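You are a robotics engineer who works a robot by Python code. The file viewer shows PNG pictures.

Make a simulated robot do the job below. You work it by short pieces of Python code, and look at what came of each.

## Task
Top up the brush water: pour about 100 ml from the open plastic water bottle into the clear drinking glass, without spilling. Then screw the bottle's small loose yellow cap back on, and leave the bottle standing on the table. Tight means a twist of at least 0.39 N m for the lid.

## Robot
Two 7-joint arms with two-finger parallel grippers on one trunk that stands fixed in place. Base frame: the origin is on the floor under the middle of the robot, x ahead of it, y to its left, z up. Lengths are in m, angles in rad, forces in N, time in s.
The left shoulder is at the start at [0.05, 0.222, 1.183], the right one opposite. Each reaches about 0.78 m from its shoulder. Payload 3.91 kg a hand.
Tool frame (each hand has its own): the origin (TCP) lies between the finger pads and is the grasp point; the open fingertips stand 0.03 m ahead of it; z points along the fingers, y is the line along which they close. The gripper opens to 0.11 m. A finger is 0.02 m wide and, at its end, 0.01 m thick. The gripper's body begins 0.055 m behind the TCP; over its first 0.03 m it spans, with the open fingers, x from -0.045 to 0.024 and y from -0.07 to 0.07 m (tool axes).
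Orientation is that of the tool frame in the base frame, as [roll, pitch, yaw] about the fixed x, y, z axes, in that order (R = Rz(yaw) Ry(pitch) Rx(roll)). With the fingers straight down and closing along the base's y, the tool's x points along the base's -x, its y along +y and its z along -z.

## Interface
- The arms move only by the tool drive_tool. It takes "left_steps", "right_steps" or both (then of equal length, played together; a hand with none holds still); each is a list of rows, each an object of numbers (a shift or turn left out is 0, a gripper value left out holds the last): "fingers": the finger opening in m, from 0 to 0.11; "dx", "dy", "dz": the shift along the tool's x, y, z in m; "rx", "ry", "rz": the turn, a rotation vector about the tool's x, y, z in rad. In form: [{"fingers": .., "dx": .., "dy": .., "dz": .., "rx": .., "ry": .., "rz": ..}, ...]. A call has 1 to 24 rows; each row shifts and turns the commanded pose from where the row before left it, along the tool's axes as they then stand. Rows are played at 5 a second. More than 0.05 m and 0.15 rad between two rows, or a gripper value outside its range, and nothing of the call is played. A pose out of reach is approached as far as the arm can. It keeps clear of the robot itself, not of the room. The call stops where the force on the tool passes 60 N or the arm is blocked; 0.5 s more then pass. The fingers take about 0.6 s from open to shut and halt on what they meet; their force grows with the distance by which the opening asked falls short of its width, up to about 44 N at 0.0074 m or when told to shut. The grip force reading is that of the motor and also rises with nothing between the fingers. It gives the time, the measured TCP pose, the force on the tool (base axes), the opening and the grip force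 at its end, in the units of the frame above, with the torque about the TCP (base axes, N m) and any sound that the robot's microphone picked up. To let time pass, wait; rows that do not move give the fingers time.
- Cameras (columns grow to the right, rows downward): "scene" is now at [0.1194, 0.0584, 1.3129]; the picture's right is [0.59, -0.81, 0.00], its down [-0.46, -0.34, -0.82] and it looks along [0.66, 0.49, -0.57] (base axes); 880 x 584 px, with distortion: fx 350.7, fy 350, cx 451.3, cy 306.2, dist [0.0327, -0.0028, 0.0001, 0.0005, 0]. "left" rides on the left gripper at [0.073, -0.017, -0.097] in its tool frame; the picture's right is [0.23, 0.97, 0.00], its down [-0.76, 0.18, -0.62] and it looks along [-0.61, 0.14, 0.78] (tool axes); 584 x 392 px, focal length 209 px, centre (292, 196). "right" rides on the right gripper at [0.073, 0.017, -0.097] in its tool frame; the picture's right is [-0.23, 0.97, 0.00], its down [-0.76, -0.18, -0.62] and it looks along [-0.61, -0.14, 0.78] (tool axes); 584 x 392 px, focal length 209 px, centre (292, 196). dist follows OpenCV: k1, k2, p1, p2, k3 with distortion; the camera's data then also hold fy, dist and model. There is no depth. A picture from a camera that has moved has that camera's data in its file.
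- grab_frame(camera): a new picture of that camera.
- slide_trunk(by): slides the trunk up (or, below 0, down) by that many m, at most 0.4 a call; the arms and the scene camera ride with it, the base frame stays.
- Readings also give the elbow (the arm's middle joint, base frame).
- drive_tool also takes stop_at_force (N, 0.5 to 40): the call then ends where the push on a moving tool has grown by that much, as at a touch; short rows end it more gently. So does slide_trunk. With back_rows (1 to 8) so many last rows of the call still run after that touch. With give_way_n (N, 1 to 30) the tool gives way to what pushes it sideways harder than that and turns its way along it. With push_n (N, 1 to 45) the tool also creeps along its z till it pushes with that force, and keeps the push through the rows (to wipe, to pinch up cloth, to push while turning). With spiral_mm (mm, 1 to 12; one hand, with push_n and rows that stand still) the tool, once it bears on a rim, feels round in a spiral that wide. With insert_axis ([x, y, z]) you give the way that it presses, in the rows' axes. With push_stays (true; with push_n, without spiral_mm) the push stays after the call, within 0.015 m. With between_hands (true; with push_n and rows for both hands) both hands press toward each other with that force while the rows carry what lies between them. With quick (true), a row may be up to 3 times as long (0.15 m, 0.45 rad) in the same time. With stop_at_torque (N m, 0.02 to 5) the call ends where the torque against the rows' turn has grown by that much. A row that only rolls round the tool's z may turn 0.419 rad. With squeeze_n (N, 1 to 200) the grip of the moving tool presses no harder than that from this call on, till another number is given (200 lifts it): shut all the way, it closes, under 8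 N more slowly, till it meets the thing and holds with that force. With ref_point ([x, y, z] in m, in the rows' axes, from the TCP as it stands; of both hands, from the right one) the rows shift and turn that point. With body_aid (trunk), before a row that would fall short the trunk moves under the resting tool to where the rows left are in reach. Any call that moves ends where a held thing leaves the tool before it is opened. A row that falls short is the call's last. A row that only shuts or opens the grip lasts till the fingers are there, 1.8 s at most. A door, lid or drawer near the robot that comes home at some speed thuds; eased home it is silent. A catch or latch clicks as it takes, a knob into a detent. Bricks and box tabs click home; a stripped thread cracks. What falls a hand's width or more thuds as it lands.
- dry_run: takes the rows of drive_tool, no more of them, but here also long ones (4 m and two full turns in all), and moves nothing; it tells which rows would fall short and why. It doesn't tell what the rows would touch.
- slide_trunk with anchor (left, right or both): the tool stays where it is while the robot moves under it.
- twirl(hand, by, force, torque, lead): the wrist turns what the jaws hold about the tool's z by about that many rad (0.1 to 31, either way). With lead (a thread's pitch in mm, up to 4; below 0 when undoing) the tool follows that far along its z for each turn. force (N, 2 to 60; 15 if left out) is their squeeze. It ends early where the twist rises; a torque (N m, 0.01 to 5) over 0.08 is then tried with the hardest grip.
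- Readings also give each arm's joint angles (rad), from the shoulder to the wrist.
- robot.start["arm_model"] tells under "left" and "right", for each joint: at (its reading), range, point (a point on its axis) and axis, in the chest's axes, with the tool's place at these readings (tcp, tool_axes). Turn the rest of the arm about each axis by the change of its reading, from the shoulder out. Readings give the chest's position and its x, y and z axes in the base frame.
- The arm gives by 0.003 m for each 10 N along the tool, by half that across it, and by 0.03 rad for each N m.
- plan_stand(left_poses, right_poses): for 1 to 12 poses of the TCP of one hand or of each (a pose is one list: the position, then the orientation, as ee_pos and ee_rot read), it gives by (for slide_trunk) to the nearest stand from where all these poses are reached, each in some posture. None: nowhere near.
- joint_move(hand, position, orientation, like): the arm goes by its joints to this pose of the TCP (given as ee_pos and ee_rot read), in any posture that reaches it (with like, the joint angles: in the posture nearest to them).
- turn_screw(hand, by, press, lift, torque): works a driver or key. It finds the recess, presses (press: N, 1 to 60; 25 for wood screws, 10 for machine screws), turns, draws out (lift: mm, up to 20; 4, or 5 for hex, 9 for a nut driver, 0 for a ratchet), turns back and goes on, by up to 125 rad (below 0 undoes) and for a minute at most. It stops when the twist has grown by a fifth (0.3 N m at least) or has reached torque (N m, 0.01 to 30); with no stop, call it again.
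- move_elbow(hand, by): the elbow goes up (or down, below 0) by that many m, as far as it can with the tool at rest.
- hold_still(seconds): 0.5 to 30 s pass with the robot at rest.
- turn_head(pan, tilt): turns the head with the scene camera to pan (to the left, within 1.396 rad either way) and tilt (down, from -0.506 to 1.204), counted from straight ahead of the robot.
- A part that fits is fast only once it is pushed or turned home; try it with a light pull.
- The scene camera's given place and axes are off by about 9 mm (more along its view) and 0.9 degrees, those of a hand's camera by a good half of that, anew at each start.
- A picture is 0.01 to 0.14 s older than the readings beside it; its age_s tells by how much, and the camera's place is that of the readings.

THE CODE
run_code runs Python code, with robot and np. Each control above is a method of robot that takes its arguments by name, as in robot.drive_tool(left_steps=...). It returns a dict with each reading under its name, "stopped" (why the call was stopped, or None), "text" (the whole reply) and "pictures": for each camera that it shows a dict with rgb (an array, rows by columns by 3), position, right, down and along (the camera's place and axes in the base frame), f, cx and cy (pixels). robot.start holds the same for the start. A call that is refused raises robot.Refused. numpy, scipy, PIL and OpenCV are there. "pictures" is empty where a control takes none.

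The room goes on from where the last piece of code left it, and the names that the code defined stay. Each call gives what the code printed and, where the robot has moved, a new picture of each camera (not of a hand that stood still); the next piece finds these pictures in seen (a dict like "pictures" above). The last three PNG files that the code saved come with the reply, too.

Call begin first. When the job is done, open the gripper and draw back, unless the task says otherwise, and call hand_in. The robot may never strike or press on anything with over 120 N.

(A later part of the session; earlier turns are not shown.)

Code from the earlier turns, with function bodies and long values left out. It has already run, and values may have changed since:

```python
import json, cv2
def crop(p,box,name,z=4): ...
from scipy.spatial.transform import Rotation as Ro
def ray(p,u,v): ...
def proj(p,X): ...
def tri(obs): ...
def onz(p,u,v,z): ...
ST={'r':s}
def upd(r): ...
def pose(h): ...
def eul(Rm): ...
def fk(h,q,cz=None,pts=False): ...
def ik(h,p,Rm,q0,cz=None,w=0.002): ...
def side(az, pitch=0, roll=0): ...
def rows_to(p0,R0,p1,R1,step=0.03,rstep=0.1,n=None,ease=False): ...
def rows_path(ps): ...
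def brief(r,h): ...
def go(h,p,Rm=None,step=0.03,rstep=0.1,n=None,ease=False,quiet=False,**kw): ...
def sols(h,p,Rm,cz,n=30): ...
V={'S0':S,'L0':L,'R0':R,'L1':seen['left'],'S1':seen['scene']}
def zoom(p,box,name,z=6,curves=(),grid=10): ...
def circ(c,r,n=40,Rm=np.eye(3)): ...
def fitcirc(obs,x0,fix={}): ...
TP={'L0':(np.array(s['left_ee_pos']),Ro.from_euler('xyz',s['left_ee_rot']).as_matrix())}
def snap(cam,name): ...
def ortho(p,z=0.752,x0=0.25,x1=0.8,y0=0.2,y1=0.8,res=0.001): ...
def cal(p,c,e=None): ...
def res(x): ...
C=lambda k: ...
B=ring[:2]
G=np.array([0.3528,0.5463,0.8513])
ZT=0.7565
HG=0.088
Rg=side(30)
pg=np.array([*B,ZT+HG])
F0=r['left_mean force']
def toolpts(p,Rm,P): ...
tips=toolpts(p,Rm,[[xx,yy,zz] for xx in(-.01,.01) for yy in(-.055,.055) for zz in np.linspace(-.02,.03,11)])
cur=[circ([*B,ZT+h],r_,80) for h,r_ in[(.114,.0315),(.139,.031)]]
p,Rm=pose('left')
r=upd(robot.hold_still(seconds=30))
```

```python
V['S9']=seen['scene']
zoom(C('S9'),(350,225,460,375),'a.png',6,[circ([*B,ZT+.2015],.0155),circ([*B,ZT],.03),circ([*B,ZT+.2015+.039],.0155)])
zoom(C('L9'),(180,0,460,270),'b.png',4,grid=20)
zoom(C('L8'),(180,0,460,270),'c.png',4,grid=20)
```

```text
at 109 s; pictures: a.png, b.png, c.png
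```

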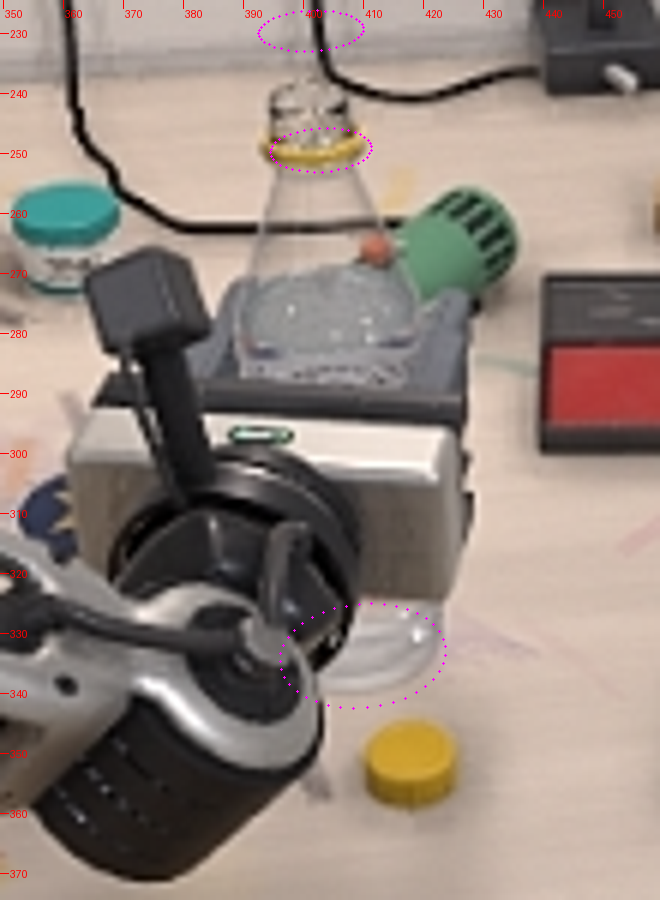

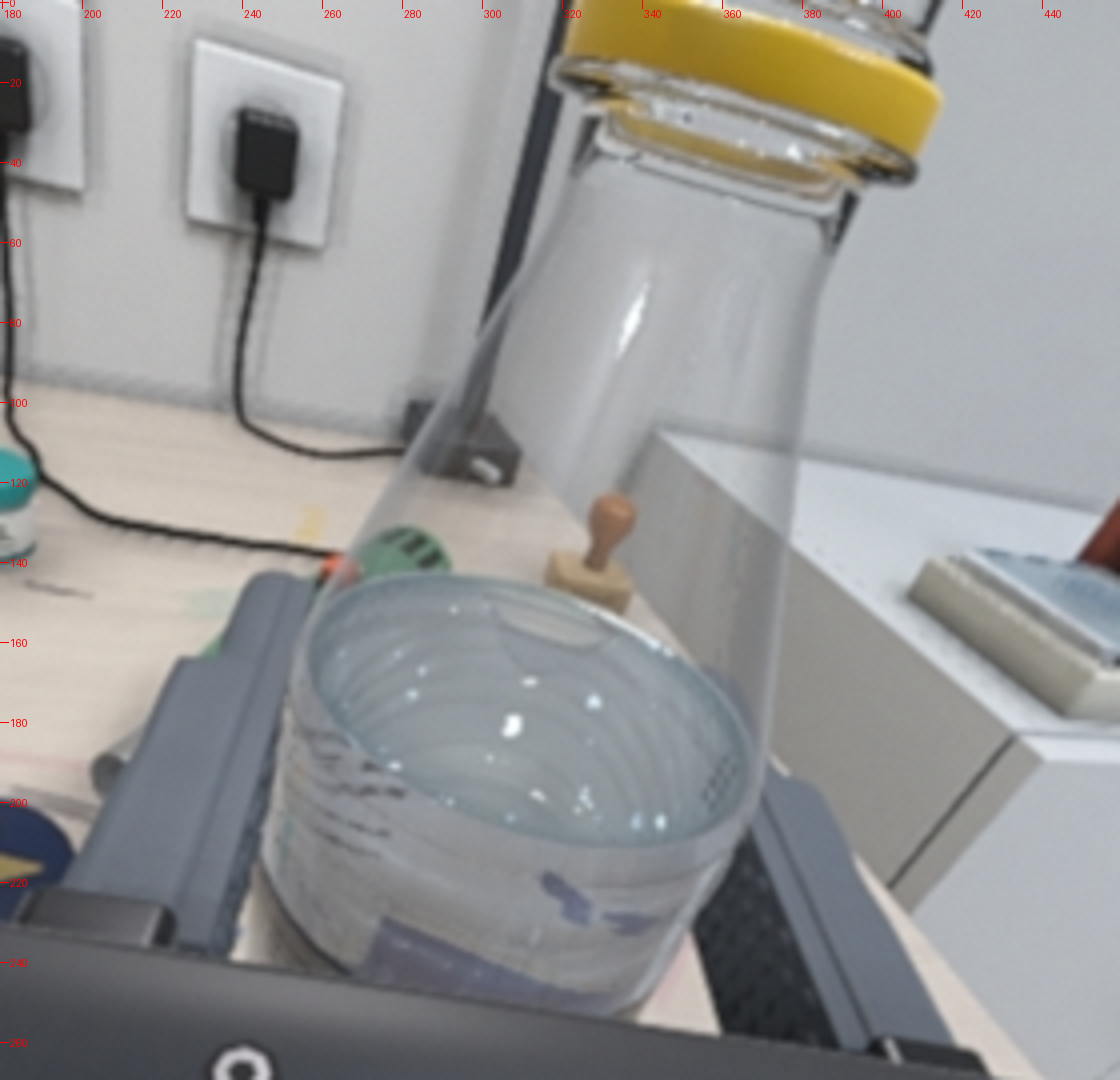

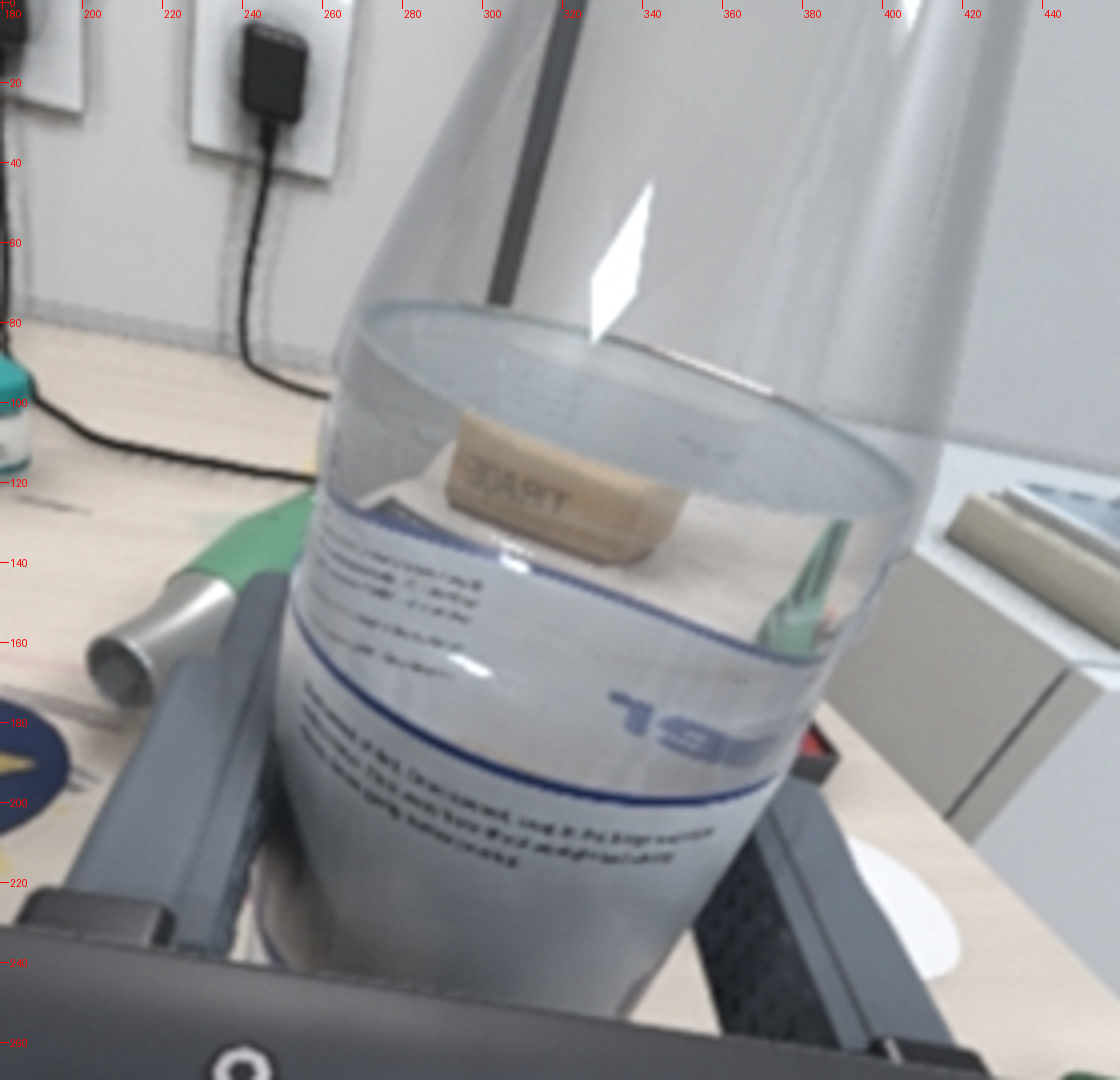

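```python
def yel(p,box):
    im=p['rgb'][box[1]:box[3],box[0]:box[2]].astype(float)
    w=np.clip((im[...,0]+im[...,1])/2-im[...,2]-50,0,None);Y,X=np.mgrid[box[1]:box[3],box[0]:box[2]]
    return np.array([(w*X).sum(),(w*Y).sum()])/w.sum()
print(yel(V['L9'],(300,0,440,70)),yel(seen['left'],(300,0,440,70)))
for i in range(3):
    r=upd(robot.hold_still(seconds=3));print(r['t'],r['left_mean force'],r['left_grip_width'],r['left_grip_force'],r['stopped'],r.get('sound'))
    print(yel(snap('left','L10'),(300,0,440,70)))
```

```text
[373.3121  16.0092] [373.171   16.0204]
111.6 [-0.11, -0.07, -4.09] 0.0602 13.2 None None
[373.1817  16.0165]
114.6 [0.08, -0.05, -4.13] 0.0602 13.4 None None
[373.6698  15.9998]
117.6 [-0.16, 0.13, -4.11] 0.0602 13.0 None None
[373.5329  16.0094]
at 118 s; pictures: scene
```

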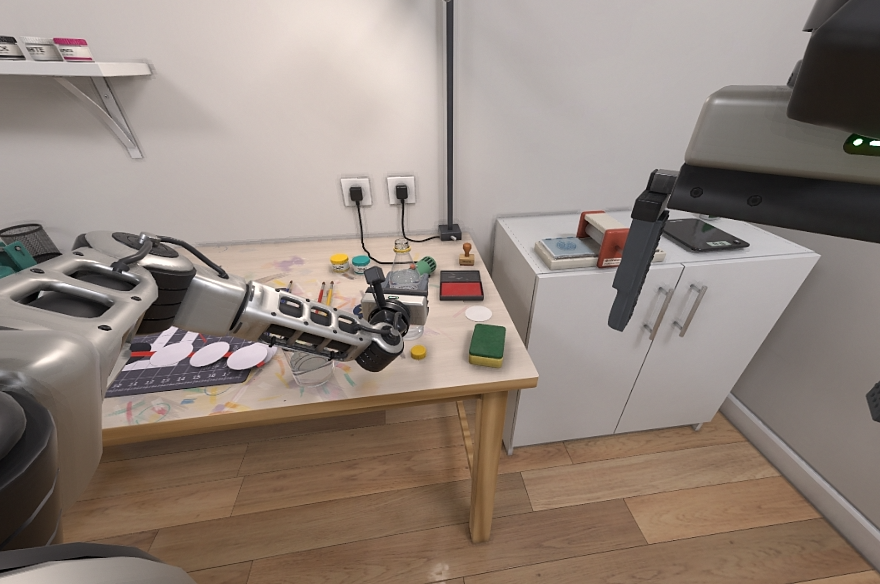

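```python
for i in range(5):
    r=upd(robot.drive_tool(left_steps=[{'dx':-0.001}]+[{}]*8));print(r['left_ee_pos'],r['left_mean force'],r['left_grip_width'],r['left_grip_force'],r['stopped'],yel(r['pictures']['left'],(300,0,440,70)))
    if r['left_mean force'][2]>-1: break
```

```text
Traceback (most recent call last):
  File "code21", line 3, in <module>
    r=upd(robot.drive_tool(left_steps=[{'dx':-0.001}]+[{}]*8));print(r['left_ee_pos'],r['left_mean force'],r['left_grip_width'],r['left_grip_force'],r['stopped'],yel(r['pictures']['left'],(300,0,440,70)))
                                                                                                                                                                      ~~~~~~~~~~~~~^^^^^^^^
KeyError: 'left'
at 120 s; pictures: scene
```

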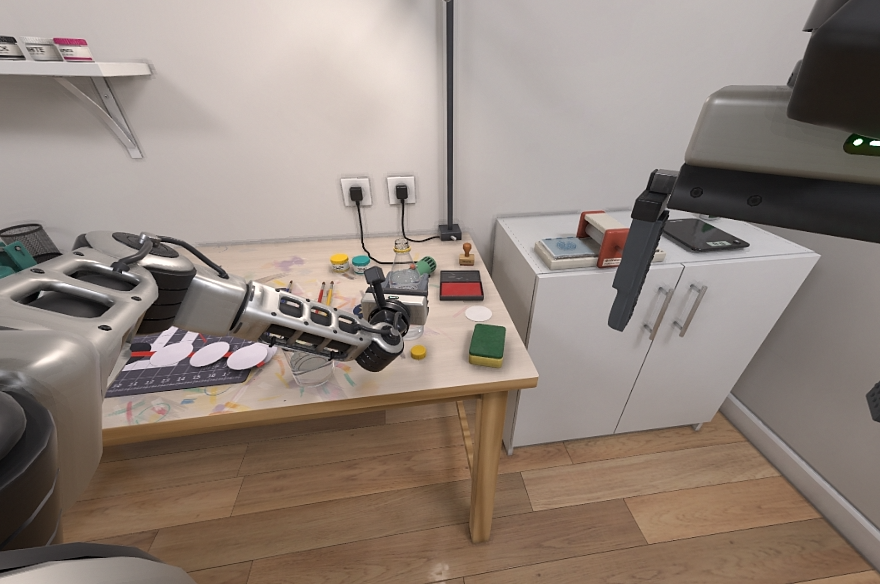

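```python
r=ST['r'];print(r['left_ee_pos'],r['left_mean force'])
for i in range(5):
    if r['left_mean force'][2]>-0.7: break
    r=upd(robot.drive_tool(left_steps=[{'dx':-0.001}]+[{}]*8));print(r['left_ee_pos'],r['left_mean force'],r['left_grip_width'],r['left_grip_force'],r['stopped'],list(r['pictures']))
    print(yel(snap('left','L10'),(300,0,440,70)))
```

```text
[0.5492, 0.4856, 0.8842] [0.17, -0.12, -4.16]
[0.5495, 0.4861, 0.883] [0.05, 0.2, -4.15] 0.0602 13.3 None []
[373.2645  15.9859]
[0.5503, 0.4856, 0.8807] [-0.03, -0.03, -3.98] 0.0602 13.5 None []
[373.2972  15.9973]
[0.5497, 0.4832, 0.882] [-0.36, 0.08, -1.53] 0.0602 12.7 None []
[373.336  15.955]
[0.5494, 0.4831, 0.882] [0.45, -0.9, 2.2] 0.0602 13.2 None []
[373.1581  15.9787]
at 127 s; pictures: scene, left
```

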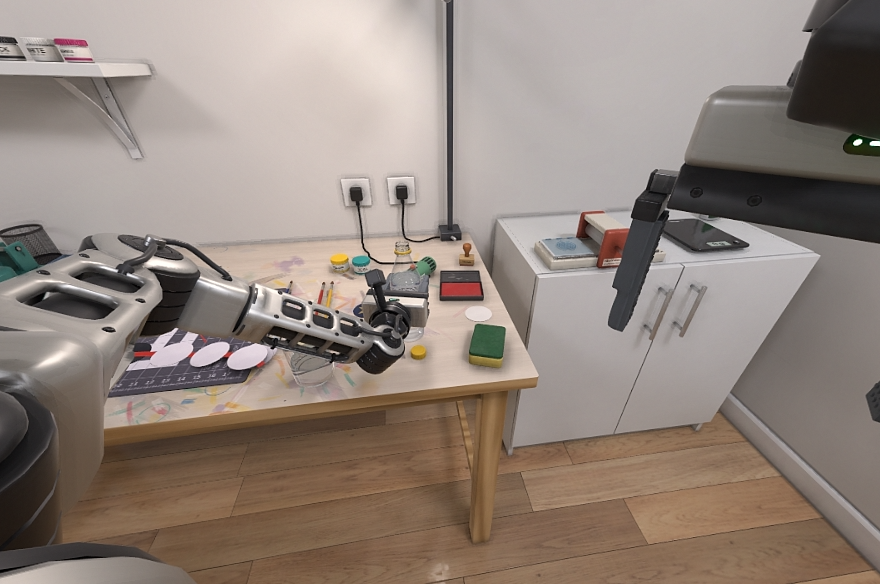

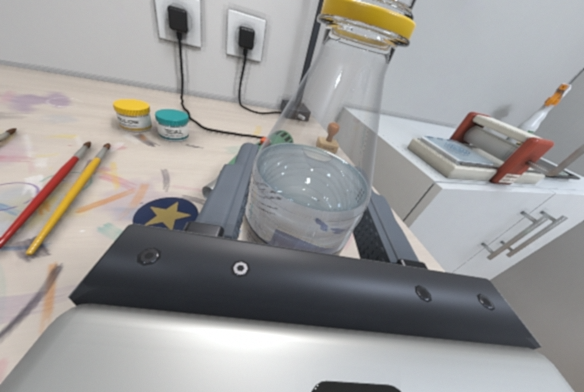

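```python
for i in range(8):
    r=upd(robot.drive_tool(left_steps=[{'dx':-0.001}]*2+[{}]*5));print(r['left_ee_pos'],r['left_mean force'],r['left_grip_width'],r['left_grip_force'],r['stopped'],yel(snap('left','L10'),(300,0,440,70)))
    if r['left_mean force'][2]>12: break
```

```text
[0.5495, 0.4828, 0.8819] [0.32, -1.07, 5.72] 0.0602 13.6 None [373.9994  15.8128]
[0.5496, 0.4827, 0.8818] [-0.46, -0.89, 9.25] 0.0602 12.8 None [374.3674  15.6216]
[0.5497, 0.4828, 0.8818] [-0.03, -1.46, 11.99] 0.0602 13.0 None [374.7439  15.3879]
[0.5497, 0.4828, 0.8815] [-0.65, -1.62, 14.68] 0.0602 14.1 None [375.6798  14.3698]
at 133 s; pictures: scene, left
```

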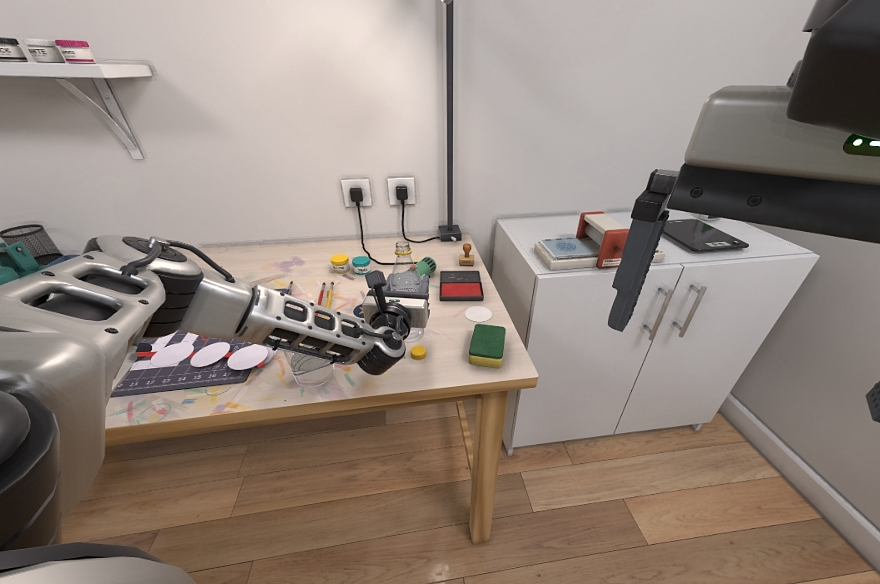

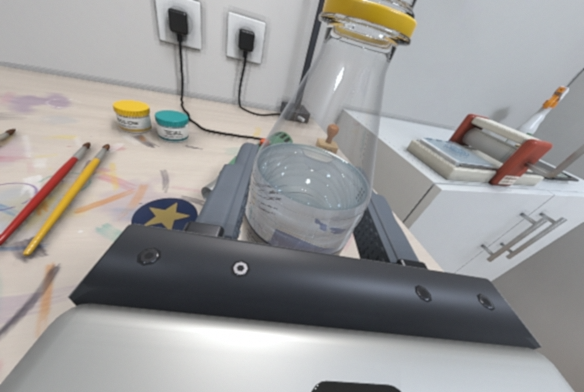

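```python
r=upd(robot.drive_tool(left_steps=[{'dx':0.002}]*4+[{}]*5));print(r['left_ee_pos'],r['left_mean force'])
r=upd(robot.drive_tool(left_steps=[{'fingers':0.066},{'fingers':0.072},{'fingers':0.085},{},{}]));brief(r,'left')
snap('left','L11')
p,Rm=pose('left')
go('left',[p[0],p[1],ZT+0.090],Rg,step=0.008)
r=upd(robot.drive_tool(left_steps=[{'fingers':0.072}]));
r=upd(robot.drive_tool(left_steps=[{'fingers':0.0},{},{},{},{}],squeeze_n=15));brief(r,'left')
snap('left','L12')
for i in range(5):
    r=upd(robot.drive_tool(left_steps=[{'dx':-0.001}]*2+[{}]*5));print(r['left_ee_pos'],r['left_mean force'],r['left_grip_width'],r['left_grip_force'],r['stopped'])
    if r['left_mean force'][2]>9: break
```

```text
[0.5499, 0.4829, 0.8816] [0.87, 0.21, 1.66]
t 136.8 stop None left [0.549, 0.4848, 0.8801] [-0.059, -1.564, -2.56] F [-0.1, -0.2, 0.0] T [0.02, -0.01, -0.01] w 0.0851 0.0 q [1.164, 1.127, -1.868, 1.548, -0.552, -1.162, -0.834] el [0.1787, 0.4834, 1.0621] cz 1.121
t 138.2 stop None left [0.5505, 0.4837, 0.8472] [2.826, -1.57, 0.837] F [0.4, -1.3, -0.6] T [-0.04, -0.03, 0.01] w 0.0851 0.1 q [1.094, 1.063, -1.873, 1.449, -0.583, -1.169, -0.757] el [0.1899, 0.4727, 1.0447] cz 1.121
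t 141.3 stop None left [0.5505, 0.4834, 0.8472] [3.109, -1.569, 0.558] F [-0.2, -0.4, 0.0] T [0.02, -0.04, -0.03] w 0.0599 13.0 q [1.094, 1.063, -1.873, 1.449, -0.583, -1.169, -0.757] el [0.1899, 0.4727, 1.0447] cz 1.121
[0.5505, 0.4834, 0.8472] [-0.41, 0.33, 2.69] 0.0599 13.1 None
[0.5505, 0.4834, 0.8472] [-0.68, 0.04, 5.96] 0.0599 13.3 None
[0.5506, 0.4834, 0.8471] [-1.52, -0.36, 9.3] 0.0599 13.1 None
at 146 s; pictures: scene, left
```

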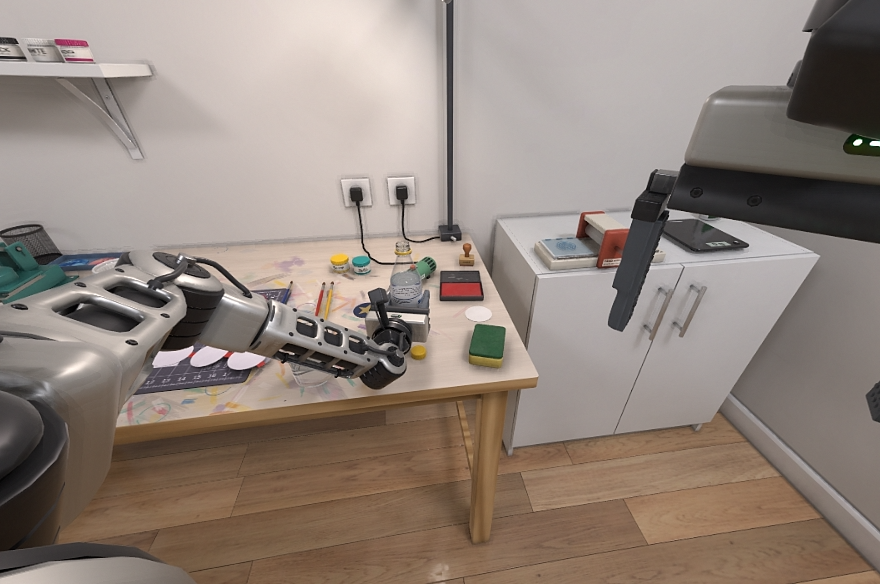

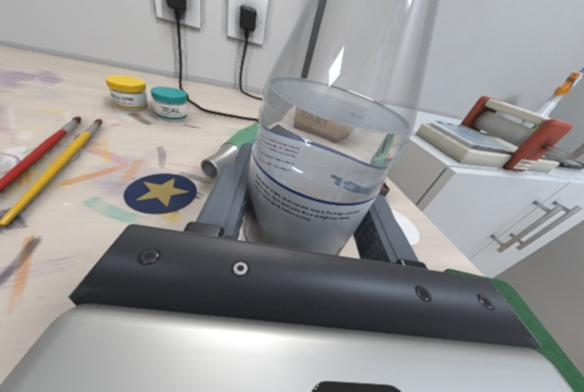

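```python
r=upd(robot.drive_tool(left_steps=[{'dx':0.002}]*3+[{}]*4));print(r['left_ee_pos'],r['left_mean force'])
r=upd(robot.drive_tool(left_steps=[{'fingers':0.0}]+[{}]*6,squeeze_n=22));brief(r,'left')
ref=snap('left','L13');PG=pose('left')
def shift(a,b,box=(262,165,350,225),m=25):
    ga,gb=[cv2.cvtColor(np.ascontiguousarray(p['rgb']),cv2.COLOR_RGB2GRAY) for p in(a,b)]
    c=cv2.matchTemplate(gb[box[1]-m:box[3]+m,box[0]-m:box[2]+m],ga[box[1]:box[3],box[0]:box[2]],cv2.TM_CCOEFF_NORMED)
    iy,ix=np.unravel_index(c.argmax(),c.shape);return ix-m,iy-m,round(float(c.max()),2)
for d in(0.004,0.006,0.01,0.02):
    r=upd(robot.drive_tool(left_steps=[{'dx':d/4}]*4+[{}]*4));sh=shift(ref,snap('left','L14'))
    print(r['left_ee_pos'],r['left_mean force'],r['left_grip_width'],r['left_grip_force'],r['stopped'],sh)
    if abs(sh[1])>3 or sh[2]<.7: break
```

```text
[0.5518, 0.4842, 0.8477] [0.3, -0.13, -0.49]
t 149.5 stop None left [0.5519, 0.4844, 0.8478] [-3.136, -1.567, 0.521] F [-0.2, 0.5, -0.9] T [0.01, 0.0, 0.02] w 0.0595 18.8 q [1.094, 1.066, -1.868, 1.452, -0.581, -1.166, -0.763] el [0.1891, 0.4718, 1.046] cz 1.1216
[0.5494, 0.4861, 0.8524] [-0.02, 0.44, -3.89] 0.0595 19.7 None (np.int64(0), np.int64(0), 1.0)
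[0.5503, 0.4853, 0.8579] [-0.27, -0.17, -4.06] 0.0595 19.5 None (np.int64(0), np.int64(0), 1.0)
[0.5495, 0.4836, 0.8669] [0.15, -0.23, -3.83] 0.0595 19.2 None (np.int64(0), np.int64(0), 1.0)
[0.5518, 0.4842, 0.8867] [0.05, 0.05, -4.3] 0.0595 19.3 None (np.int64(0), np.int64(0), 1.0)
at 156 s; pictures: scene, left
```

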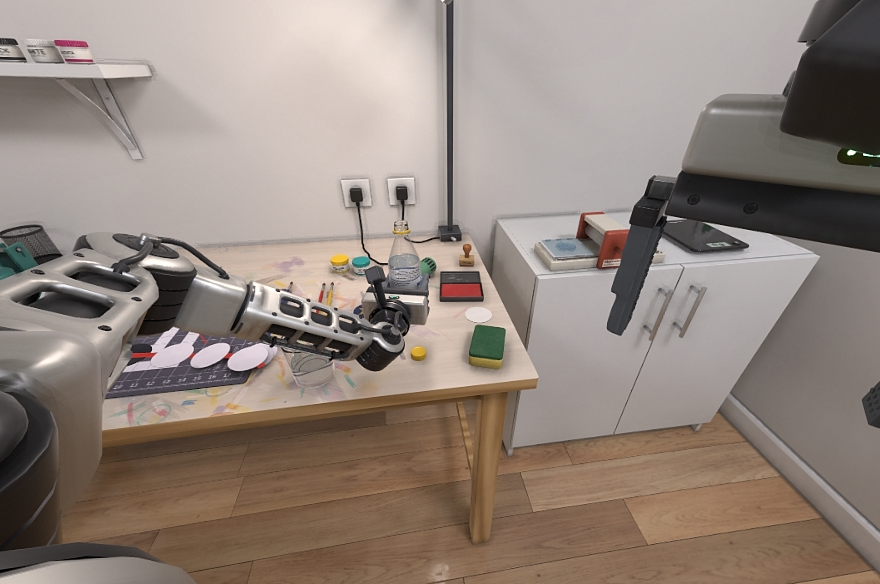

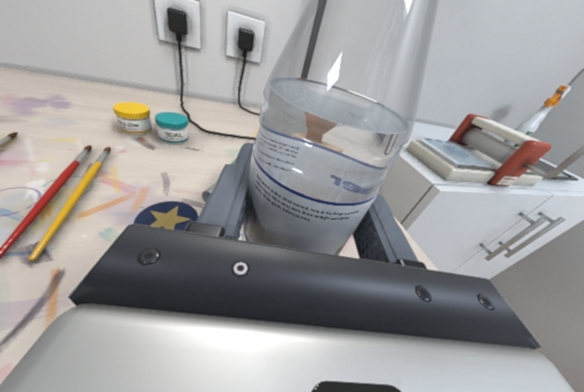

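```python
W=[]
for i in range(4):
    r=upd(robot.hold_still(seconds=10));W.append(r['left_mean force'][2]);sh=shift(ref,snap('left','L14'));print(r['left_mean force'],r['left_grip_width'],sh)
    if abs(sh[1])>3 or sh[2]<.7: break
print(np.mean(W))
# bottle model
hs=np.arange(0.0005,0.214,0.001)
def rout(h): return np.interp(h,[0,.006,.136,.142,.186,.192,.1965,.197,.205,.2055,.2145],[.026,.032,.032,.0305,.0145,.0128,.0128,.0162,.0158,.0135,.0125])
def rin(h): return np.interp(h,[0,.003,.0031,.008,.136,.142,.186,.192,.214],[0,0,.027,.0308,.0308,.0297,.0137,.011,.011])
def vol(th,head=0):
    t=np.radians(th);rr=np.maximum(rin(hs),1e-6);zl=.214*np.cos(t)-.011*np.sin(t)+head
    d=np.clip((zl-hs*np.cos(t))/np.sin(t)/rr,-1,1)
    return (rr**2*(np.pi-np.arccos(d)+d*np.sqrt(1-d*d))).sum()*1e3
print('fill',(np.pi*rin(hs[hs<.140])**2).sum()*1e3,'cap',(np.pi*rin(hs)**2).sum()*1e3)
for th in range(50,92,2): print(th,round(vol(th)),round(vol(th,.003)))
```

```text
[0.01, 0.08, -4.17] 0.0595 (np.int64(0), np.int64(0), 1.0)
[0.02, -0.01, -4.0] 0.0595 (np.int64(0), np.int64(0), 1.0)
[0.07, -0.05, -4.16] 0.0595 (np.int64(0), np.int64(0), 1.0)
[0.05, 0.1, -4.15] 0.0595 (np.int64(0), np.int64(0), 1.0)
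-4.12
fill 406.2132856534238 cap 491.11188845822653
50 486 488
52 486 488
54 485 487
56 484 487
58 483 486
60 481 485
62 478 484
64 474 481
66 469 477
68 462 472
70 453 465
72 442 456
74 428 444
76 409 429
78 384 407
80 349 377
82 307 338
84 263 295
86 217 249
88 172 204
90 128 159
at 196 s; pictures: scene
```

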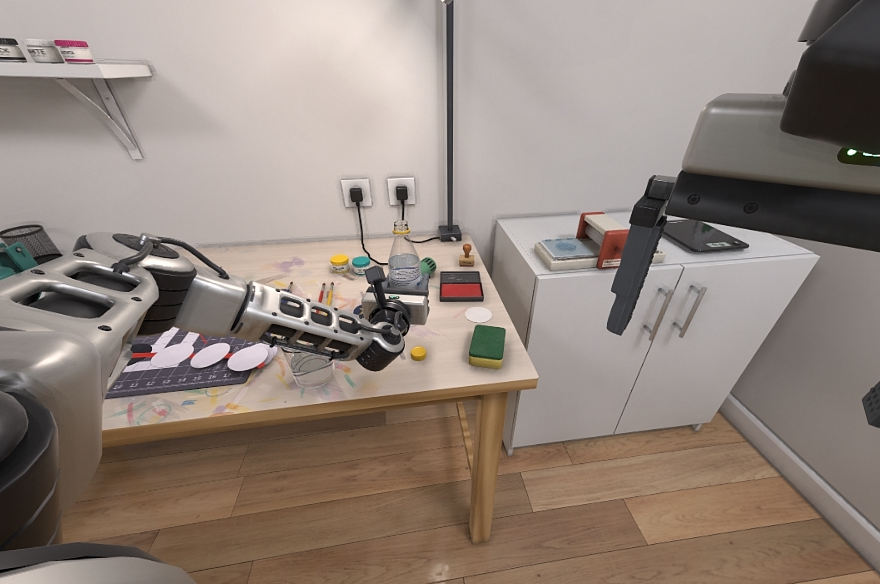

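```python
HB=PG[0][2]-ZT;print('grip height',HB)
LIP=np.array([0.214-HB,-0.011,0])
AZ=22
dp=np.array([-np.sin(np.radians(AZ)),np.cos(np.radians(AZ)),0])
a_=np.linspace(0,2*np.pi,24,endpoint=False)
BP=np.array([[h-HB,rout(h)*np.cos(a),rout(h)*np.sin(a)] for h in np.arange(0,.2145,.002) for a in a_])
def box(x,y,z,n=7): return np.array([[a,b,c] for a in np.linspace(*x,n) for b in np.linspace(*y,n) for c in np.linspace(*z,n)])
HP=np.vstack([box((-.045,.024),(-.07,.07),(-.11,-.055)),box((-.012,.012),(-.055,.055),(-.055,.03)),box((.02,.095),(-.04,.005),(-.125,-.075)),box((-.045,.045),(-.045,.045),(-.23,-.11))])
def clear(P):
    rad=np.linalg.norm(P[:,:2]-G[:2],axis=1)
    dg=np.hypot(np.maximum(rad-.0405,0),np.maximum(P[:,2]-G[2],0)).min()
    dt=np.hypot(np.maximum((.79-P[:,0]-P[:,1])/1.414,0),np.maximum(P[:,2]-ZT,0)).min()
    return round(dg,3),round(dt,3)
def pourpose(th):
    Rm=side(AZ,0,-th)
    hz=np.interp(th,[0,20,40,50,60,70,76,90],[.165,.155,.115,.085,.055,.034,.027,.021])
    back=np.interp(th,[0,20,40,55,70,90],[.115,.075,.035,.014,.010,.010])
    lip=G+[0,0,hz]-dp*back
    return lip-Rm@LIP,Rm
q=np.array(ST['r']['left_joint angles'])
for th in[0,10,20,30,40,50,55,60,65,70,73,76,80,84,88]:
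    p,Rm=pourpose(th);q,e=ik('left',p,Rm,q)
    print(th,p,'bottle',clear(toolpts(p,Rm,BP)),'hand',clear(toolpts(p,Rm,HP)),q.round(2),round(e,4),fk('left',q,pts=True)[2][3].round(2))
p,Rm=TP['L14'];ax=lambda h,r_:circ(p+Rm[:,0]*(h-HB),r_,80,Rm[:,[1,2,0]])
zoom(C('L14'),(200,0,460,270),'a.png',4,[ax(.114,.0325),ax(.140,.030)],grid=20)
zoom(cal(seen['scene'],'S'),(370,200,440,300),'b.png',8,[ax(.2015,.0155),ax(.214,.0125)])
```

```text
grip height 0.09130000000000005
0 [0.4    0.4295 0.8936] bottle (np.float64(0.054), np.float64(0.046)) hand (np.float64(0.038), np.float64(0.092)) [ 1.04  1.47 -1.99  2.13 -0.85 -1.38 -0.83] 0.0 [0.09 0.52 1.09]
10 [0.4004 0.4284 0.8924] bottle (np.float64(0.06), np.float64(0.041)) hand (np.float64(0.04), np.float64(0.079)) [ 1.03  1.46 -1.98  2.12 -0.85 -1.39 -0.66] 0.0 [0.09 0.52 1.09]
20 [0.4005 0.4283 0.8948] bottle (np.float64(0.064), np.float64(0.044)) hand (np.float64(0.041), np.float64(0.072)) [ 1.03  1.47 -1.97  2.13 -0.84 -1.38 -0.49] 0.0 [0.09 0.52 1.09]
30 [0.4    0.4296 0.8855] bottle (np.float64(0.059), np.float64(0.037)) hand (np.float64(0.036), np.float64(0.056)) [ 1.01  1.45 -1.98  2.1  -0.86 -1.39 -0.29] 0.0 [0.09 0.52 1.09]
40 [0.3986 0.4329 0.8794] bottle (np.float64(0.049), np.float64(0.036)) hand (np.float64(0.032), np.float64(0.045)) [ 0.99  1.44 -1.97  2.08 -0.87 -1.4  -0.1 ] 0.0 [0.09 0.51 1.09]
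50 [0.3985 0.4331 0.8659] bottle (np.float64(0.033), np.float64(0.03)) hand (np.float64(0.037), np.float64(0.032)) [ 0.96  1.41 -1.98  2.04 -0.88 -1.42  0.1 ] 0.0 [0.1  0.51 1.08]
55 [0.3981 0.4343 0.8599] bottle (np.float64(0.025), np.float64(0.028)) hand (np.float64(0.039), np.float64(0.028)) [ 0.94  1.39 -1.98  2.02 -0.88 -1.42  0.21] 0.0 [0.1  0.51 1.08]
60 [0.3994 0.4309 0.8545] bottle (np.float64(0.02), np.float64(0.028)) hand (np.float64(0.041), np.float64(0.028)) [ 0.93  1.37 -1.97  2.   -0.88 -1.44  0.29] 0.0 [0.11 0.51 1.07]
65 [0.4004 0.4284 0.8539] bottle (np.float64(0.017), np.float64(0.032)) hand (np.float64(0.039), np.float64(0.031)) [ 0.93  1.36 -1.97  2.   -0.88 -1.44  0.38] 0.0 [0.11 0.51 1.07]
70 [0.4011 0.4266 0.8537] bottle (np.float64(0.013), np.float64(0.038)) hand (np.float64(0.039), np.float64(0.033)) [ 0.92  1.36 -1.96  2.   -0.88 -1.44  0.46] 0.0 [0.11 0.51 1.07]
73 [0.4017 0.4253 0.8564] bottle (np.float64(0.012), np.float64(0.044)) hand (np.float64(0.04), np.float64(0.036)) [ 0.92  1.36 -1.95  2.01 -0.87 -1.44  0.5 ] 0.0 [0.11 0.51 1.07]
76 [0.4021 0.4242 0.8593] bottle (np.float64(0.012), np.float64(0.051)) hand (np.float64(0.04), np.float64(0.039)) [ 0.92  1.37 -1.95  2.02 -0.87 -1.44  0.54] 0.0 [0.11 0.51 1.07]
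80 [0.4025 0.4232 0.8661] bottle (np.float64(0.013), np.float64(0.064)) hand (np.float64(0.041), np.float64(0.046)) [ 0.93  1.38 -1.94  2.05 -0.86 -1.43  0.6 ] 0.0 [0.11 0.51 1.07]
84 [0.4027 0.4228 0.873 ] bottle (np.float64(0.014), np.float64(0.076)) hand (np.float64(0.042), np.float64(0.051)) [ 0.94  1.4  -1.92  2.07 -0.86 -1.42  0.65] 0.0 [0.1  0.51 1.08]
88 [0.4026 0.423  0.8799] bottle (np.float64(0.015), np.float64(0.089)) hand (np.float64(0.043), np.float64(0.056)) [ 0.94  1.42 -1.91  2.09 -0.85 -1.41  0.71] 0.0 [0.1  0.51 1.08]
at 196 s; pictures: a.png, b.png
```

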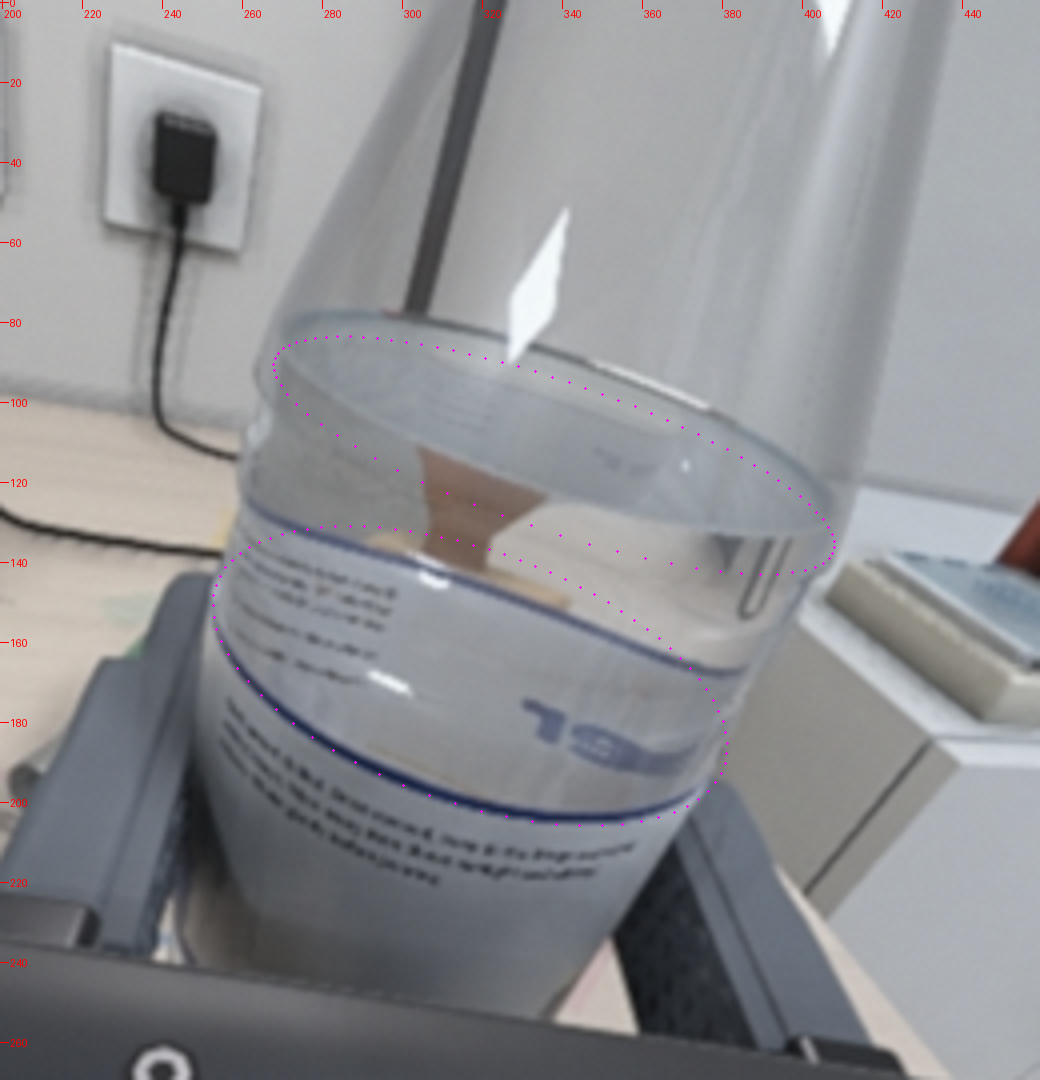

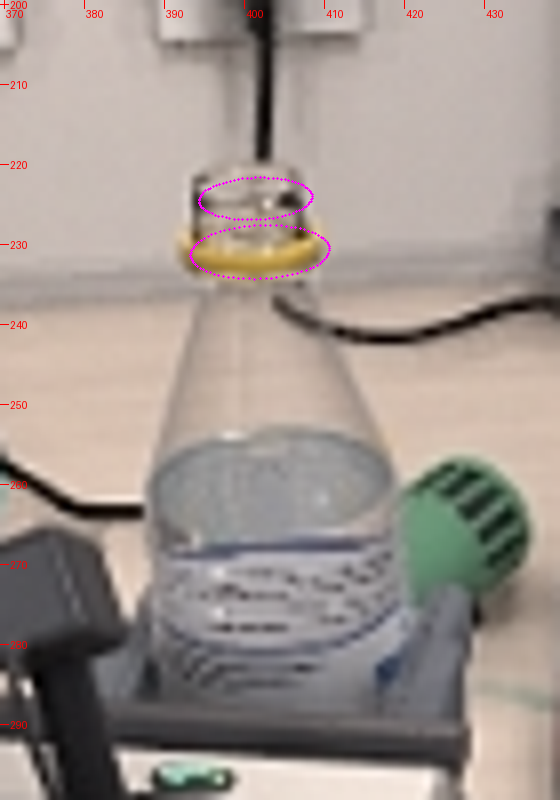

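```python
CMD={'left':pose('left'),'right':pose('right')}
def play(h,ps,tail=0,quiet=False,**kw):
    ps=[CMD[h]]+list(ps);rows=rows_path(ps)+[{}]*tail
    for i in range(0,len(rows),24):
        r=upd(robot.drive_tool(**{h+'_steps':rows[i:i+24]},**kw))
        if r['stopped']: print('STOPPED',r['stopped']);CMD[h]=pose(h);break
    else: CMD[h]=ps[-1]
    p,Rm=pose(h)
    if not quiet:
        brief(r,h);print('  err',(p-ps[-1][0]).round(4),np.degrees(Ro.from_matrix(Rm@ps[-1][1].T).as_rotvec()).round(2),r.get(h+'_mean force'),[l for l in r['text'].split('\n') if 'sound' in l or 'short' in l])
    return r
def lin(h,p1,R1=None,step=0.02,rstep=0.08,n=None,ease=True):
    p0,R0=CMD[h];p1=np.array(p1,float);R1=R0 if R1 is None else R1
    rv=Ro.from_matrix(R0.T@R1).as_rotvec()
    if n is None: n=max(1,int(np.ceil(max(np.linalg.norm(p1-p0)/step,np.linalg.norm(rv)/rstep))))
    ts=np.linspace(0,1,n+1)[1:]
    if ease: ts=0.5-0.5*np.cos(np.pi*ts)
    return [(p0+(p1-p0)*t,R0@Ro.from_rotvec(rv*t).as_matrix()) for t in ts]
def mv(h,p1,R1=None,step=0.02,rstep=0.08,n=None,ease=True,**kw): return play(h,lin(h,p1,R1,step,rstep,n,ease),**kw)
mv('left',*pourpose(0),n=20)
r=upd(robot.hold_still(seconds=20));print('upright weight',r['left_mean force']);W0u=r['left_mean force'][2]
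print(shift(ref,snap('left','L15')));snap('scene','S15')
ths=50*(0.5-0.5*np.cos(np.pi*np.linspace(0,1,25)[1:]))
play('left',[pourpose(t) for t in ths])
r=upd(robot.hold_still(seconds=20));print('50deg weight',r['left_mean force']);W50=r['left_mean force'][2]
snap('left','L16');snap('scene','S16')
p,Rm=pose('left')
zoom(C('S16'),(250,280,430,430),'a.png',6,[ax(.2015,.0155),ax(.214,.0125),circ(G,.039)])
```

```text
t 200.6 stop None left [0.3992, 0.4283, 0.8942] [-1.472, -1.569, -1.276] F [-0.8, -0.5, -3.6] T [0.0, 0.0, 0.01] w 0.0595 19.7 q [0.993, 1.47, -1.936, 2.133, -0.84, -1.389, -0.846] el [0.0851, 0.5164, 1.0901] cz 1.1247
  err [-0.0008 -0.0012  0.0006] [0.1  0.03 0.55] None []
upright weight [0.02, 0.0, -4.23]
(np.int64(0), np.int64(0), 0.95)
t 226.4 stop None left [0.3987, 0.434, 0.8665] [1.572, -0.699, 1.96] F [-0.1, 0.2, -4.5] T [0.03, 0.0, 0.0] w 0.0596 19.3 q [0.878, 1.408, -1.887, 2.04, -0.88, -1.412, 0.091] el [0.0982, 0.5118, 1.0797] cz 1.1247
  err [0.0002 0.0009 0.0006] [0.03 0.07 0.34] None []
50deg weight [0.0, 0.03, -4.17]
at 246 s; pictures: scene, left, a.png
```

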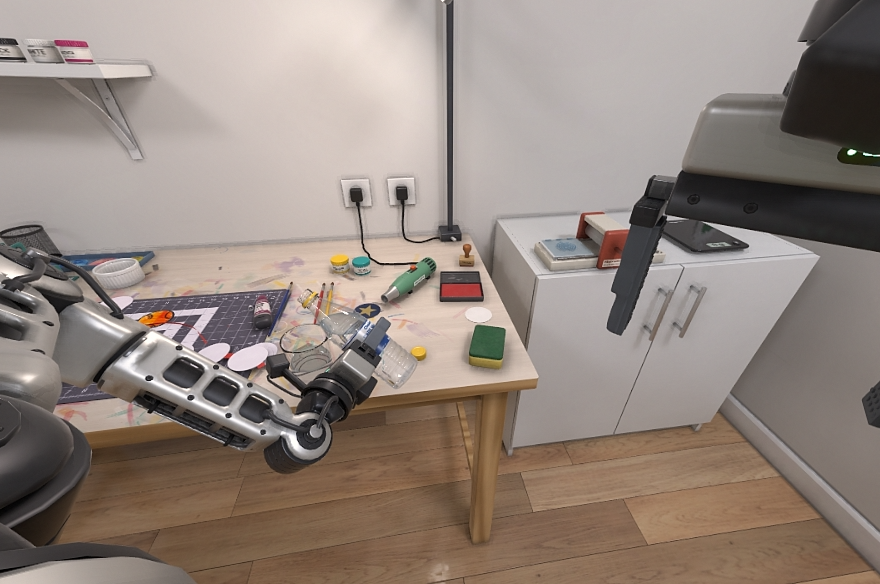

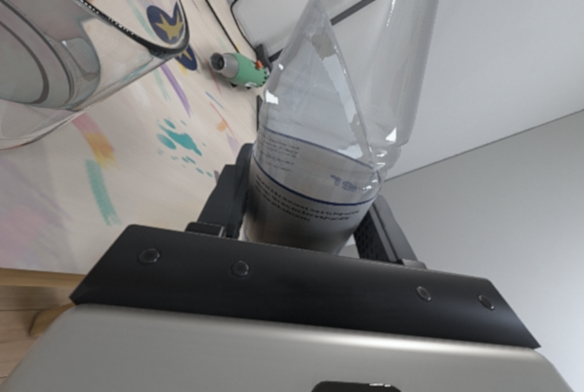

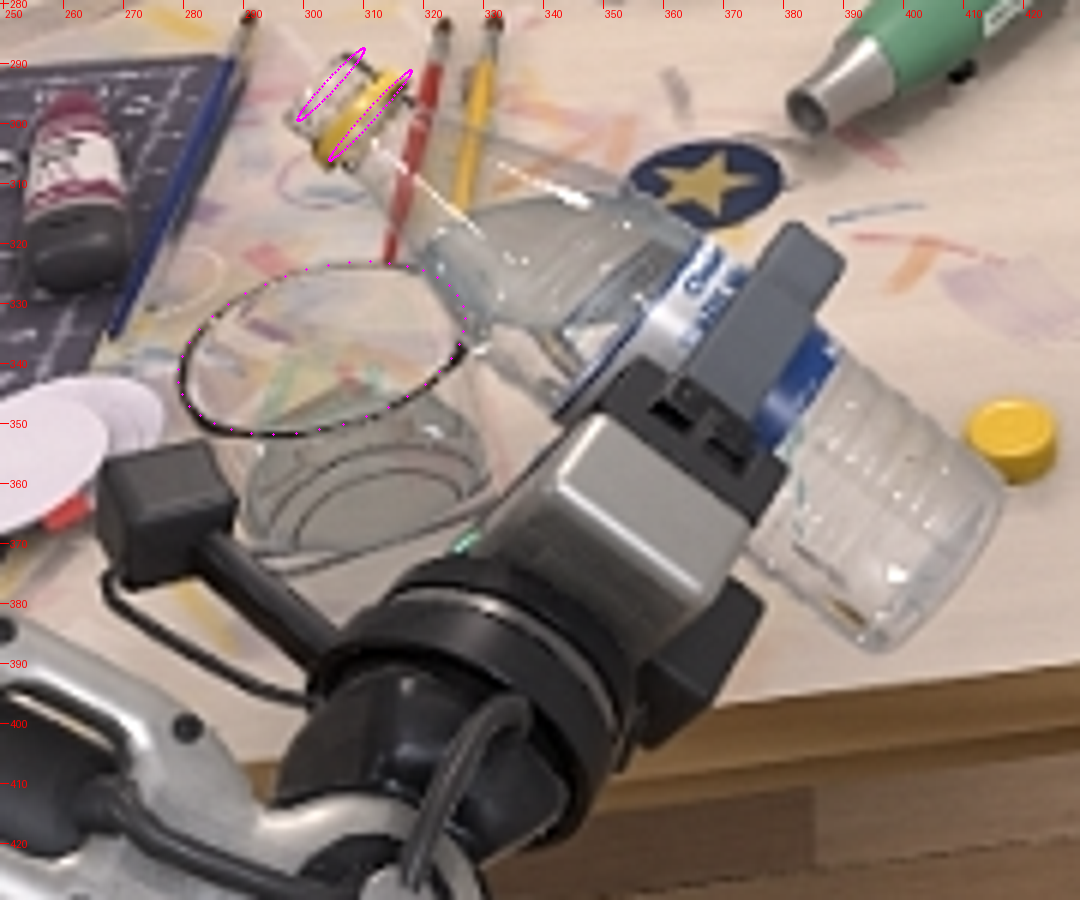

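```python
W0=4.165;TH=50
def tilt(to,rate=5,tail=0,quiet=True):
    global TH
    n=max(1,int(round(abs(to-TH)/rate*5)))
    r=play('left',[pourpose(t) for t in np.linspace(TH,to,n+1)[1:]],tail=tail,quiet=quiet);TH=to;return r
def poured(sec):
    r=upd(robot.hold_still(seconds=sec));return (W0+r['left_mean force'][2])/9.81*1000
for th in(60,65,69,72):
    tilt(th,4);m=poured(4);print(th,round(m),ST['r']['left_mean force'],ST['r']['left_ee_rot'],[l for l in ST['r']['text'].split('\n') if 'sound' in l])
    snap('scene','Sp%d'%th)
    if m>22: break
p,Rm=pose('left')
zoom(C('Sp%d'%TH),(260,290,400,400),'a.png',8,[ax(.214,.0125)])
```

```text
60 -2 [0.06, 0.14, -4.18] [1.578, -0.524, 1.956] []
65 13 [0.02, 0.05, -4.04] [1.568, -0.438, 1.961] []
69 11 [0.08, 0.03, -4.06] [1.568, -0.369, 1.962] []
72 -9 [0.04, -0.04, -4.25] [1.571, -0.319, 1.957] []
at 270 s; pictures: scene, left, a.png
```

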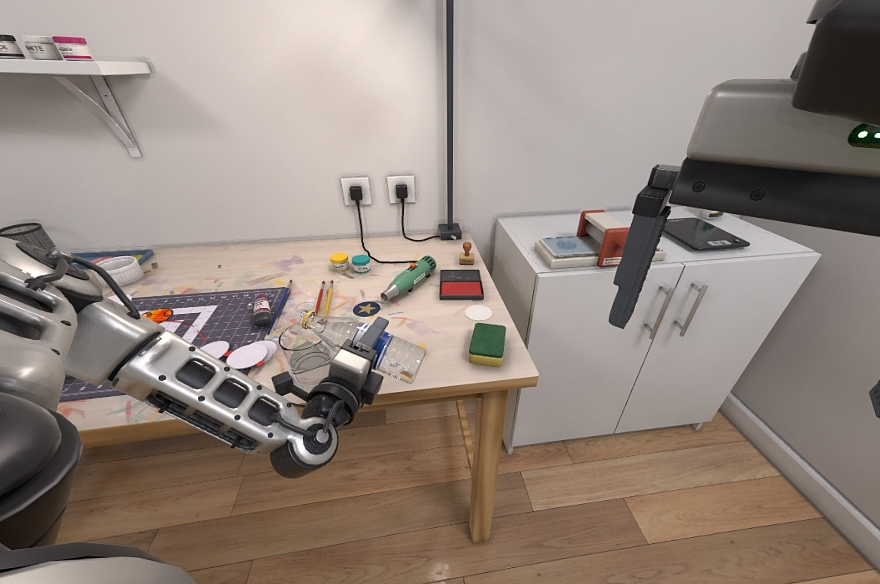

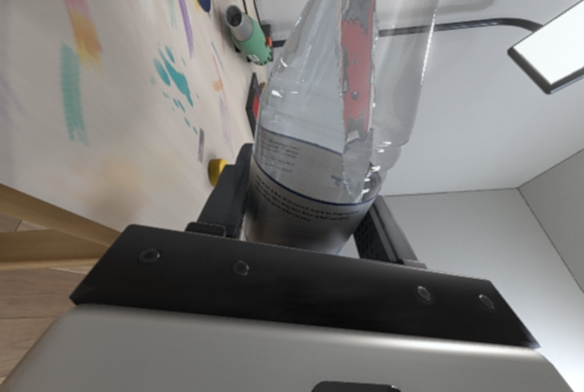

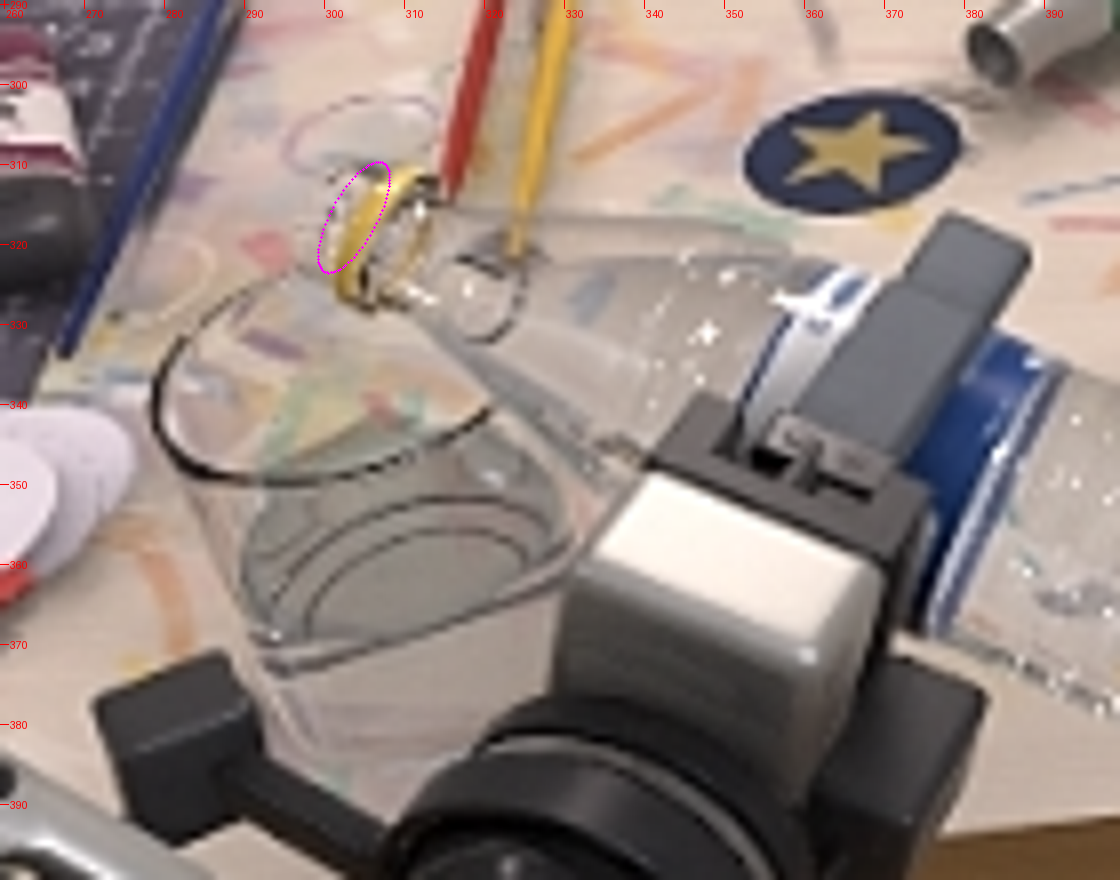

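```python
r=tilt(79.5,5,tail=3);t0=r['t'];snap('scene','Sa');print(ST['r']['t'],ST['r']['left_ee_rot'],poured(1.0),[l for l in ST['r']['text'].split('\n') if 'sound' in l]);snap('scene','Sb')
print(ST['r']['t'])
tilt(70,10)
m=poured(25);print('poured',m,ST['r']['left_mean force']);snap('scene','Sc')
for k,n in zip(('Sa','Sb','Sc'),'abc'): zoom(C(k),(265,295,375,400),n+'.png',8)
```

```text
272.0 [1.57, -0.182, 1.959] 0.5096839959225171 []
273.5
poured 31.090723751274226 [0.01, -0.04, -3.86]
at 300 s; pictures: scene, a.png, b.png, c.png
```

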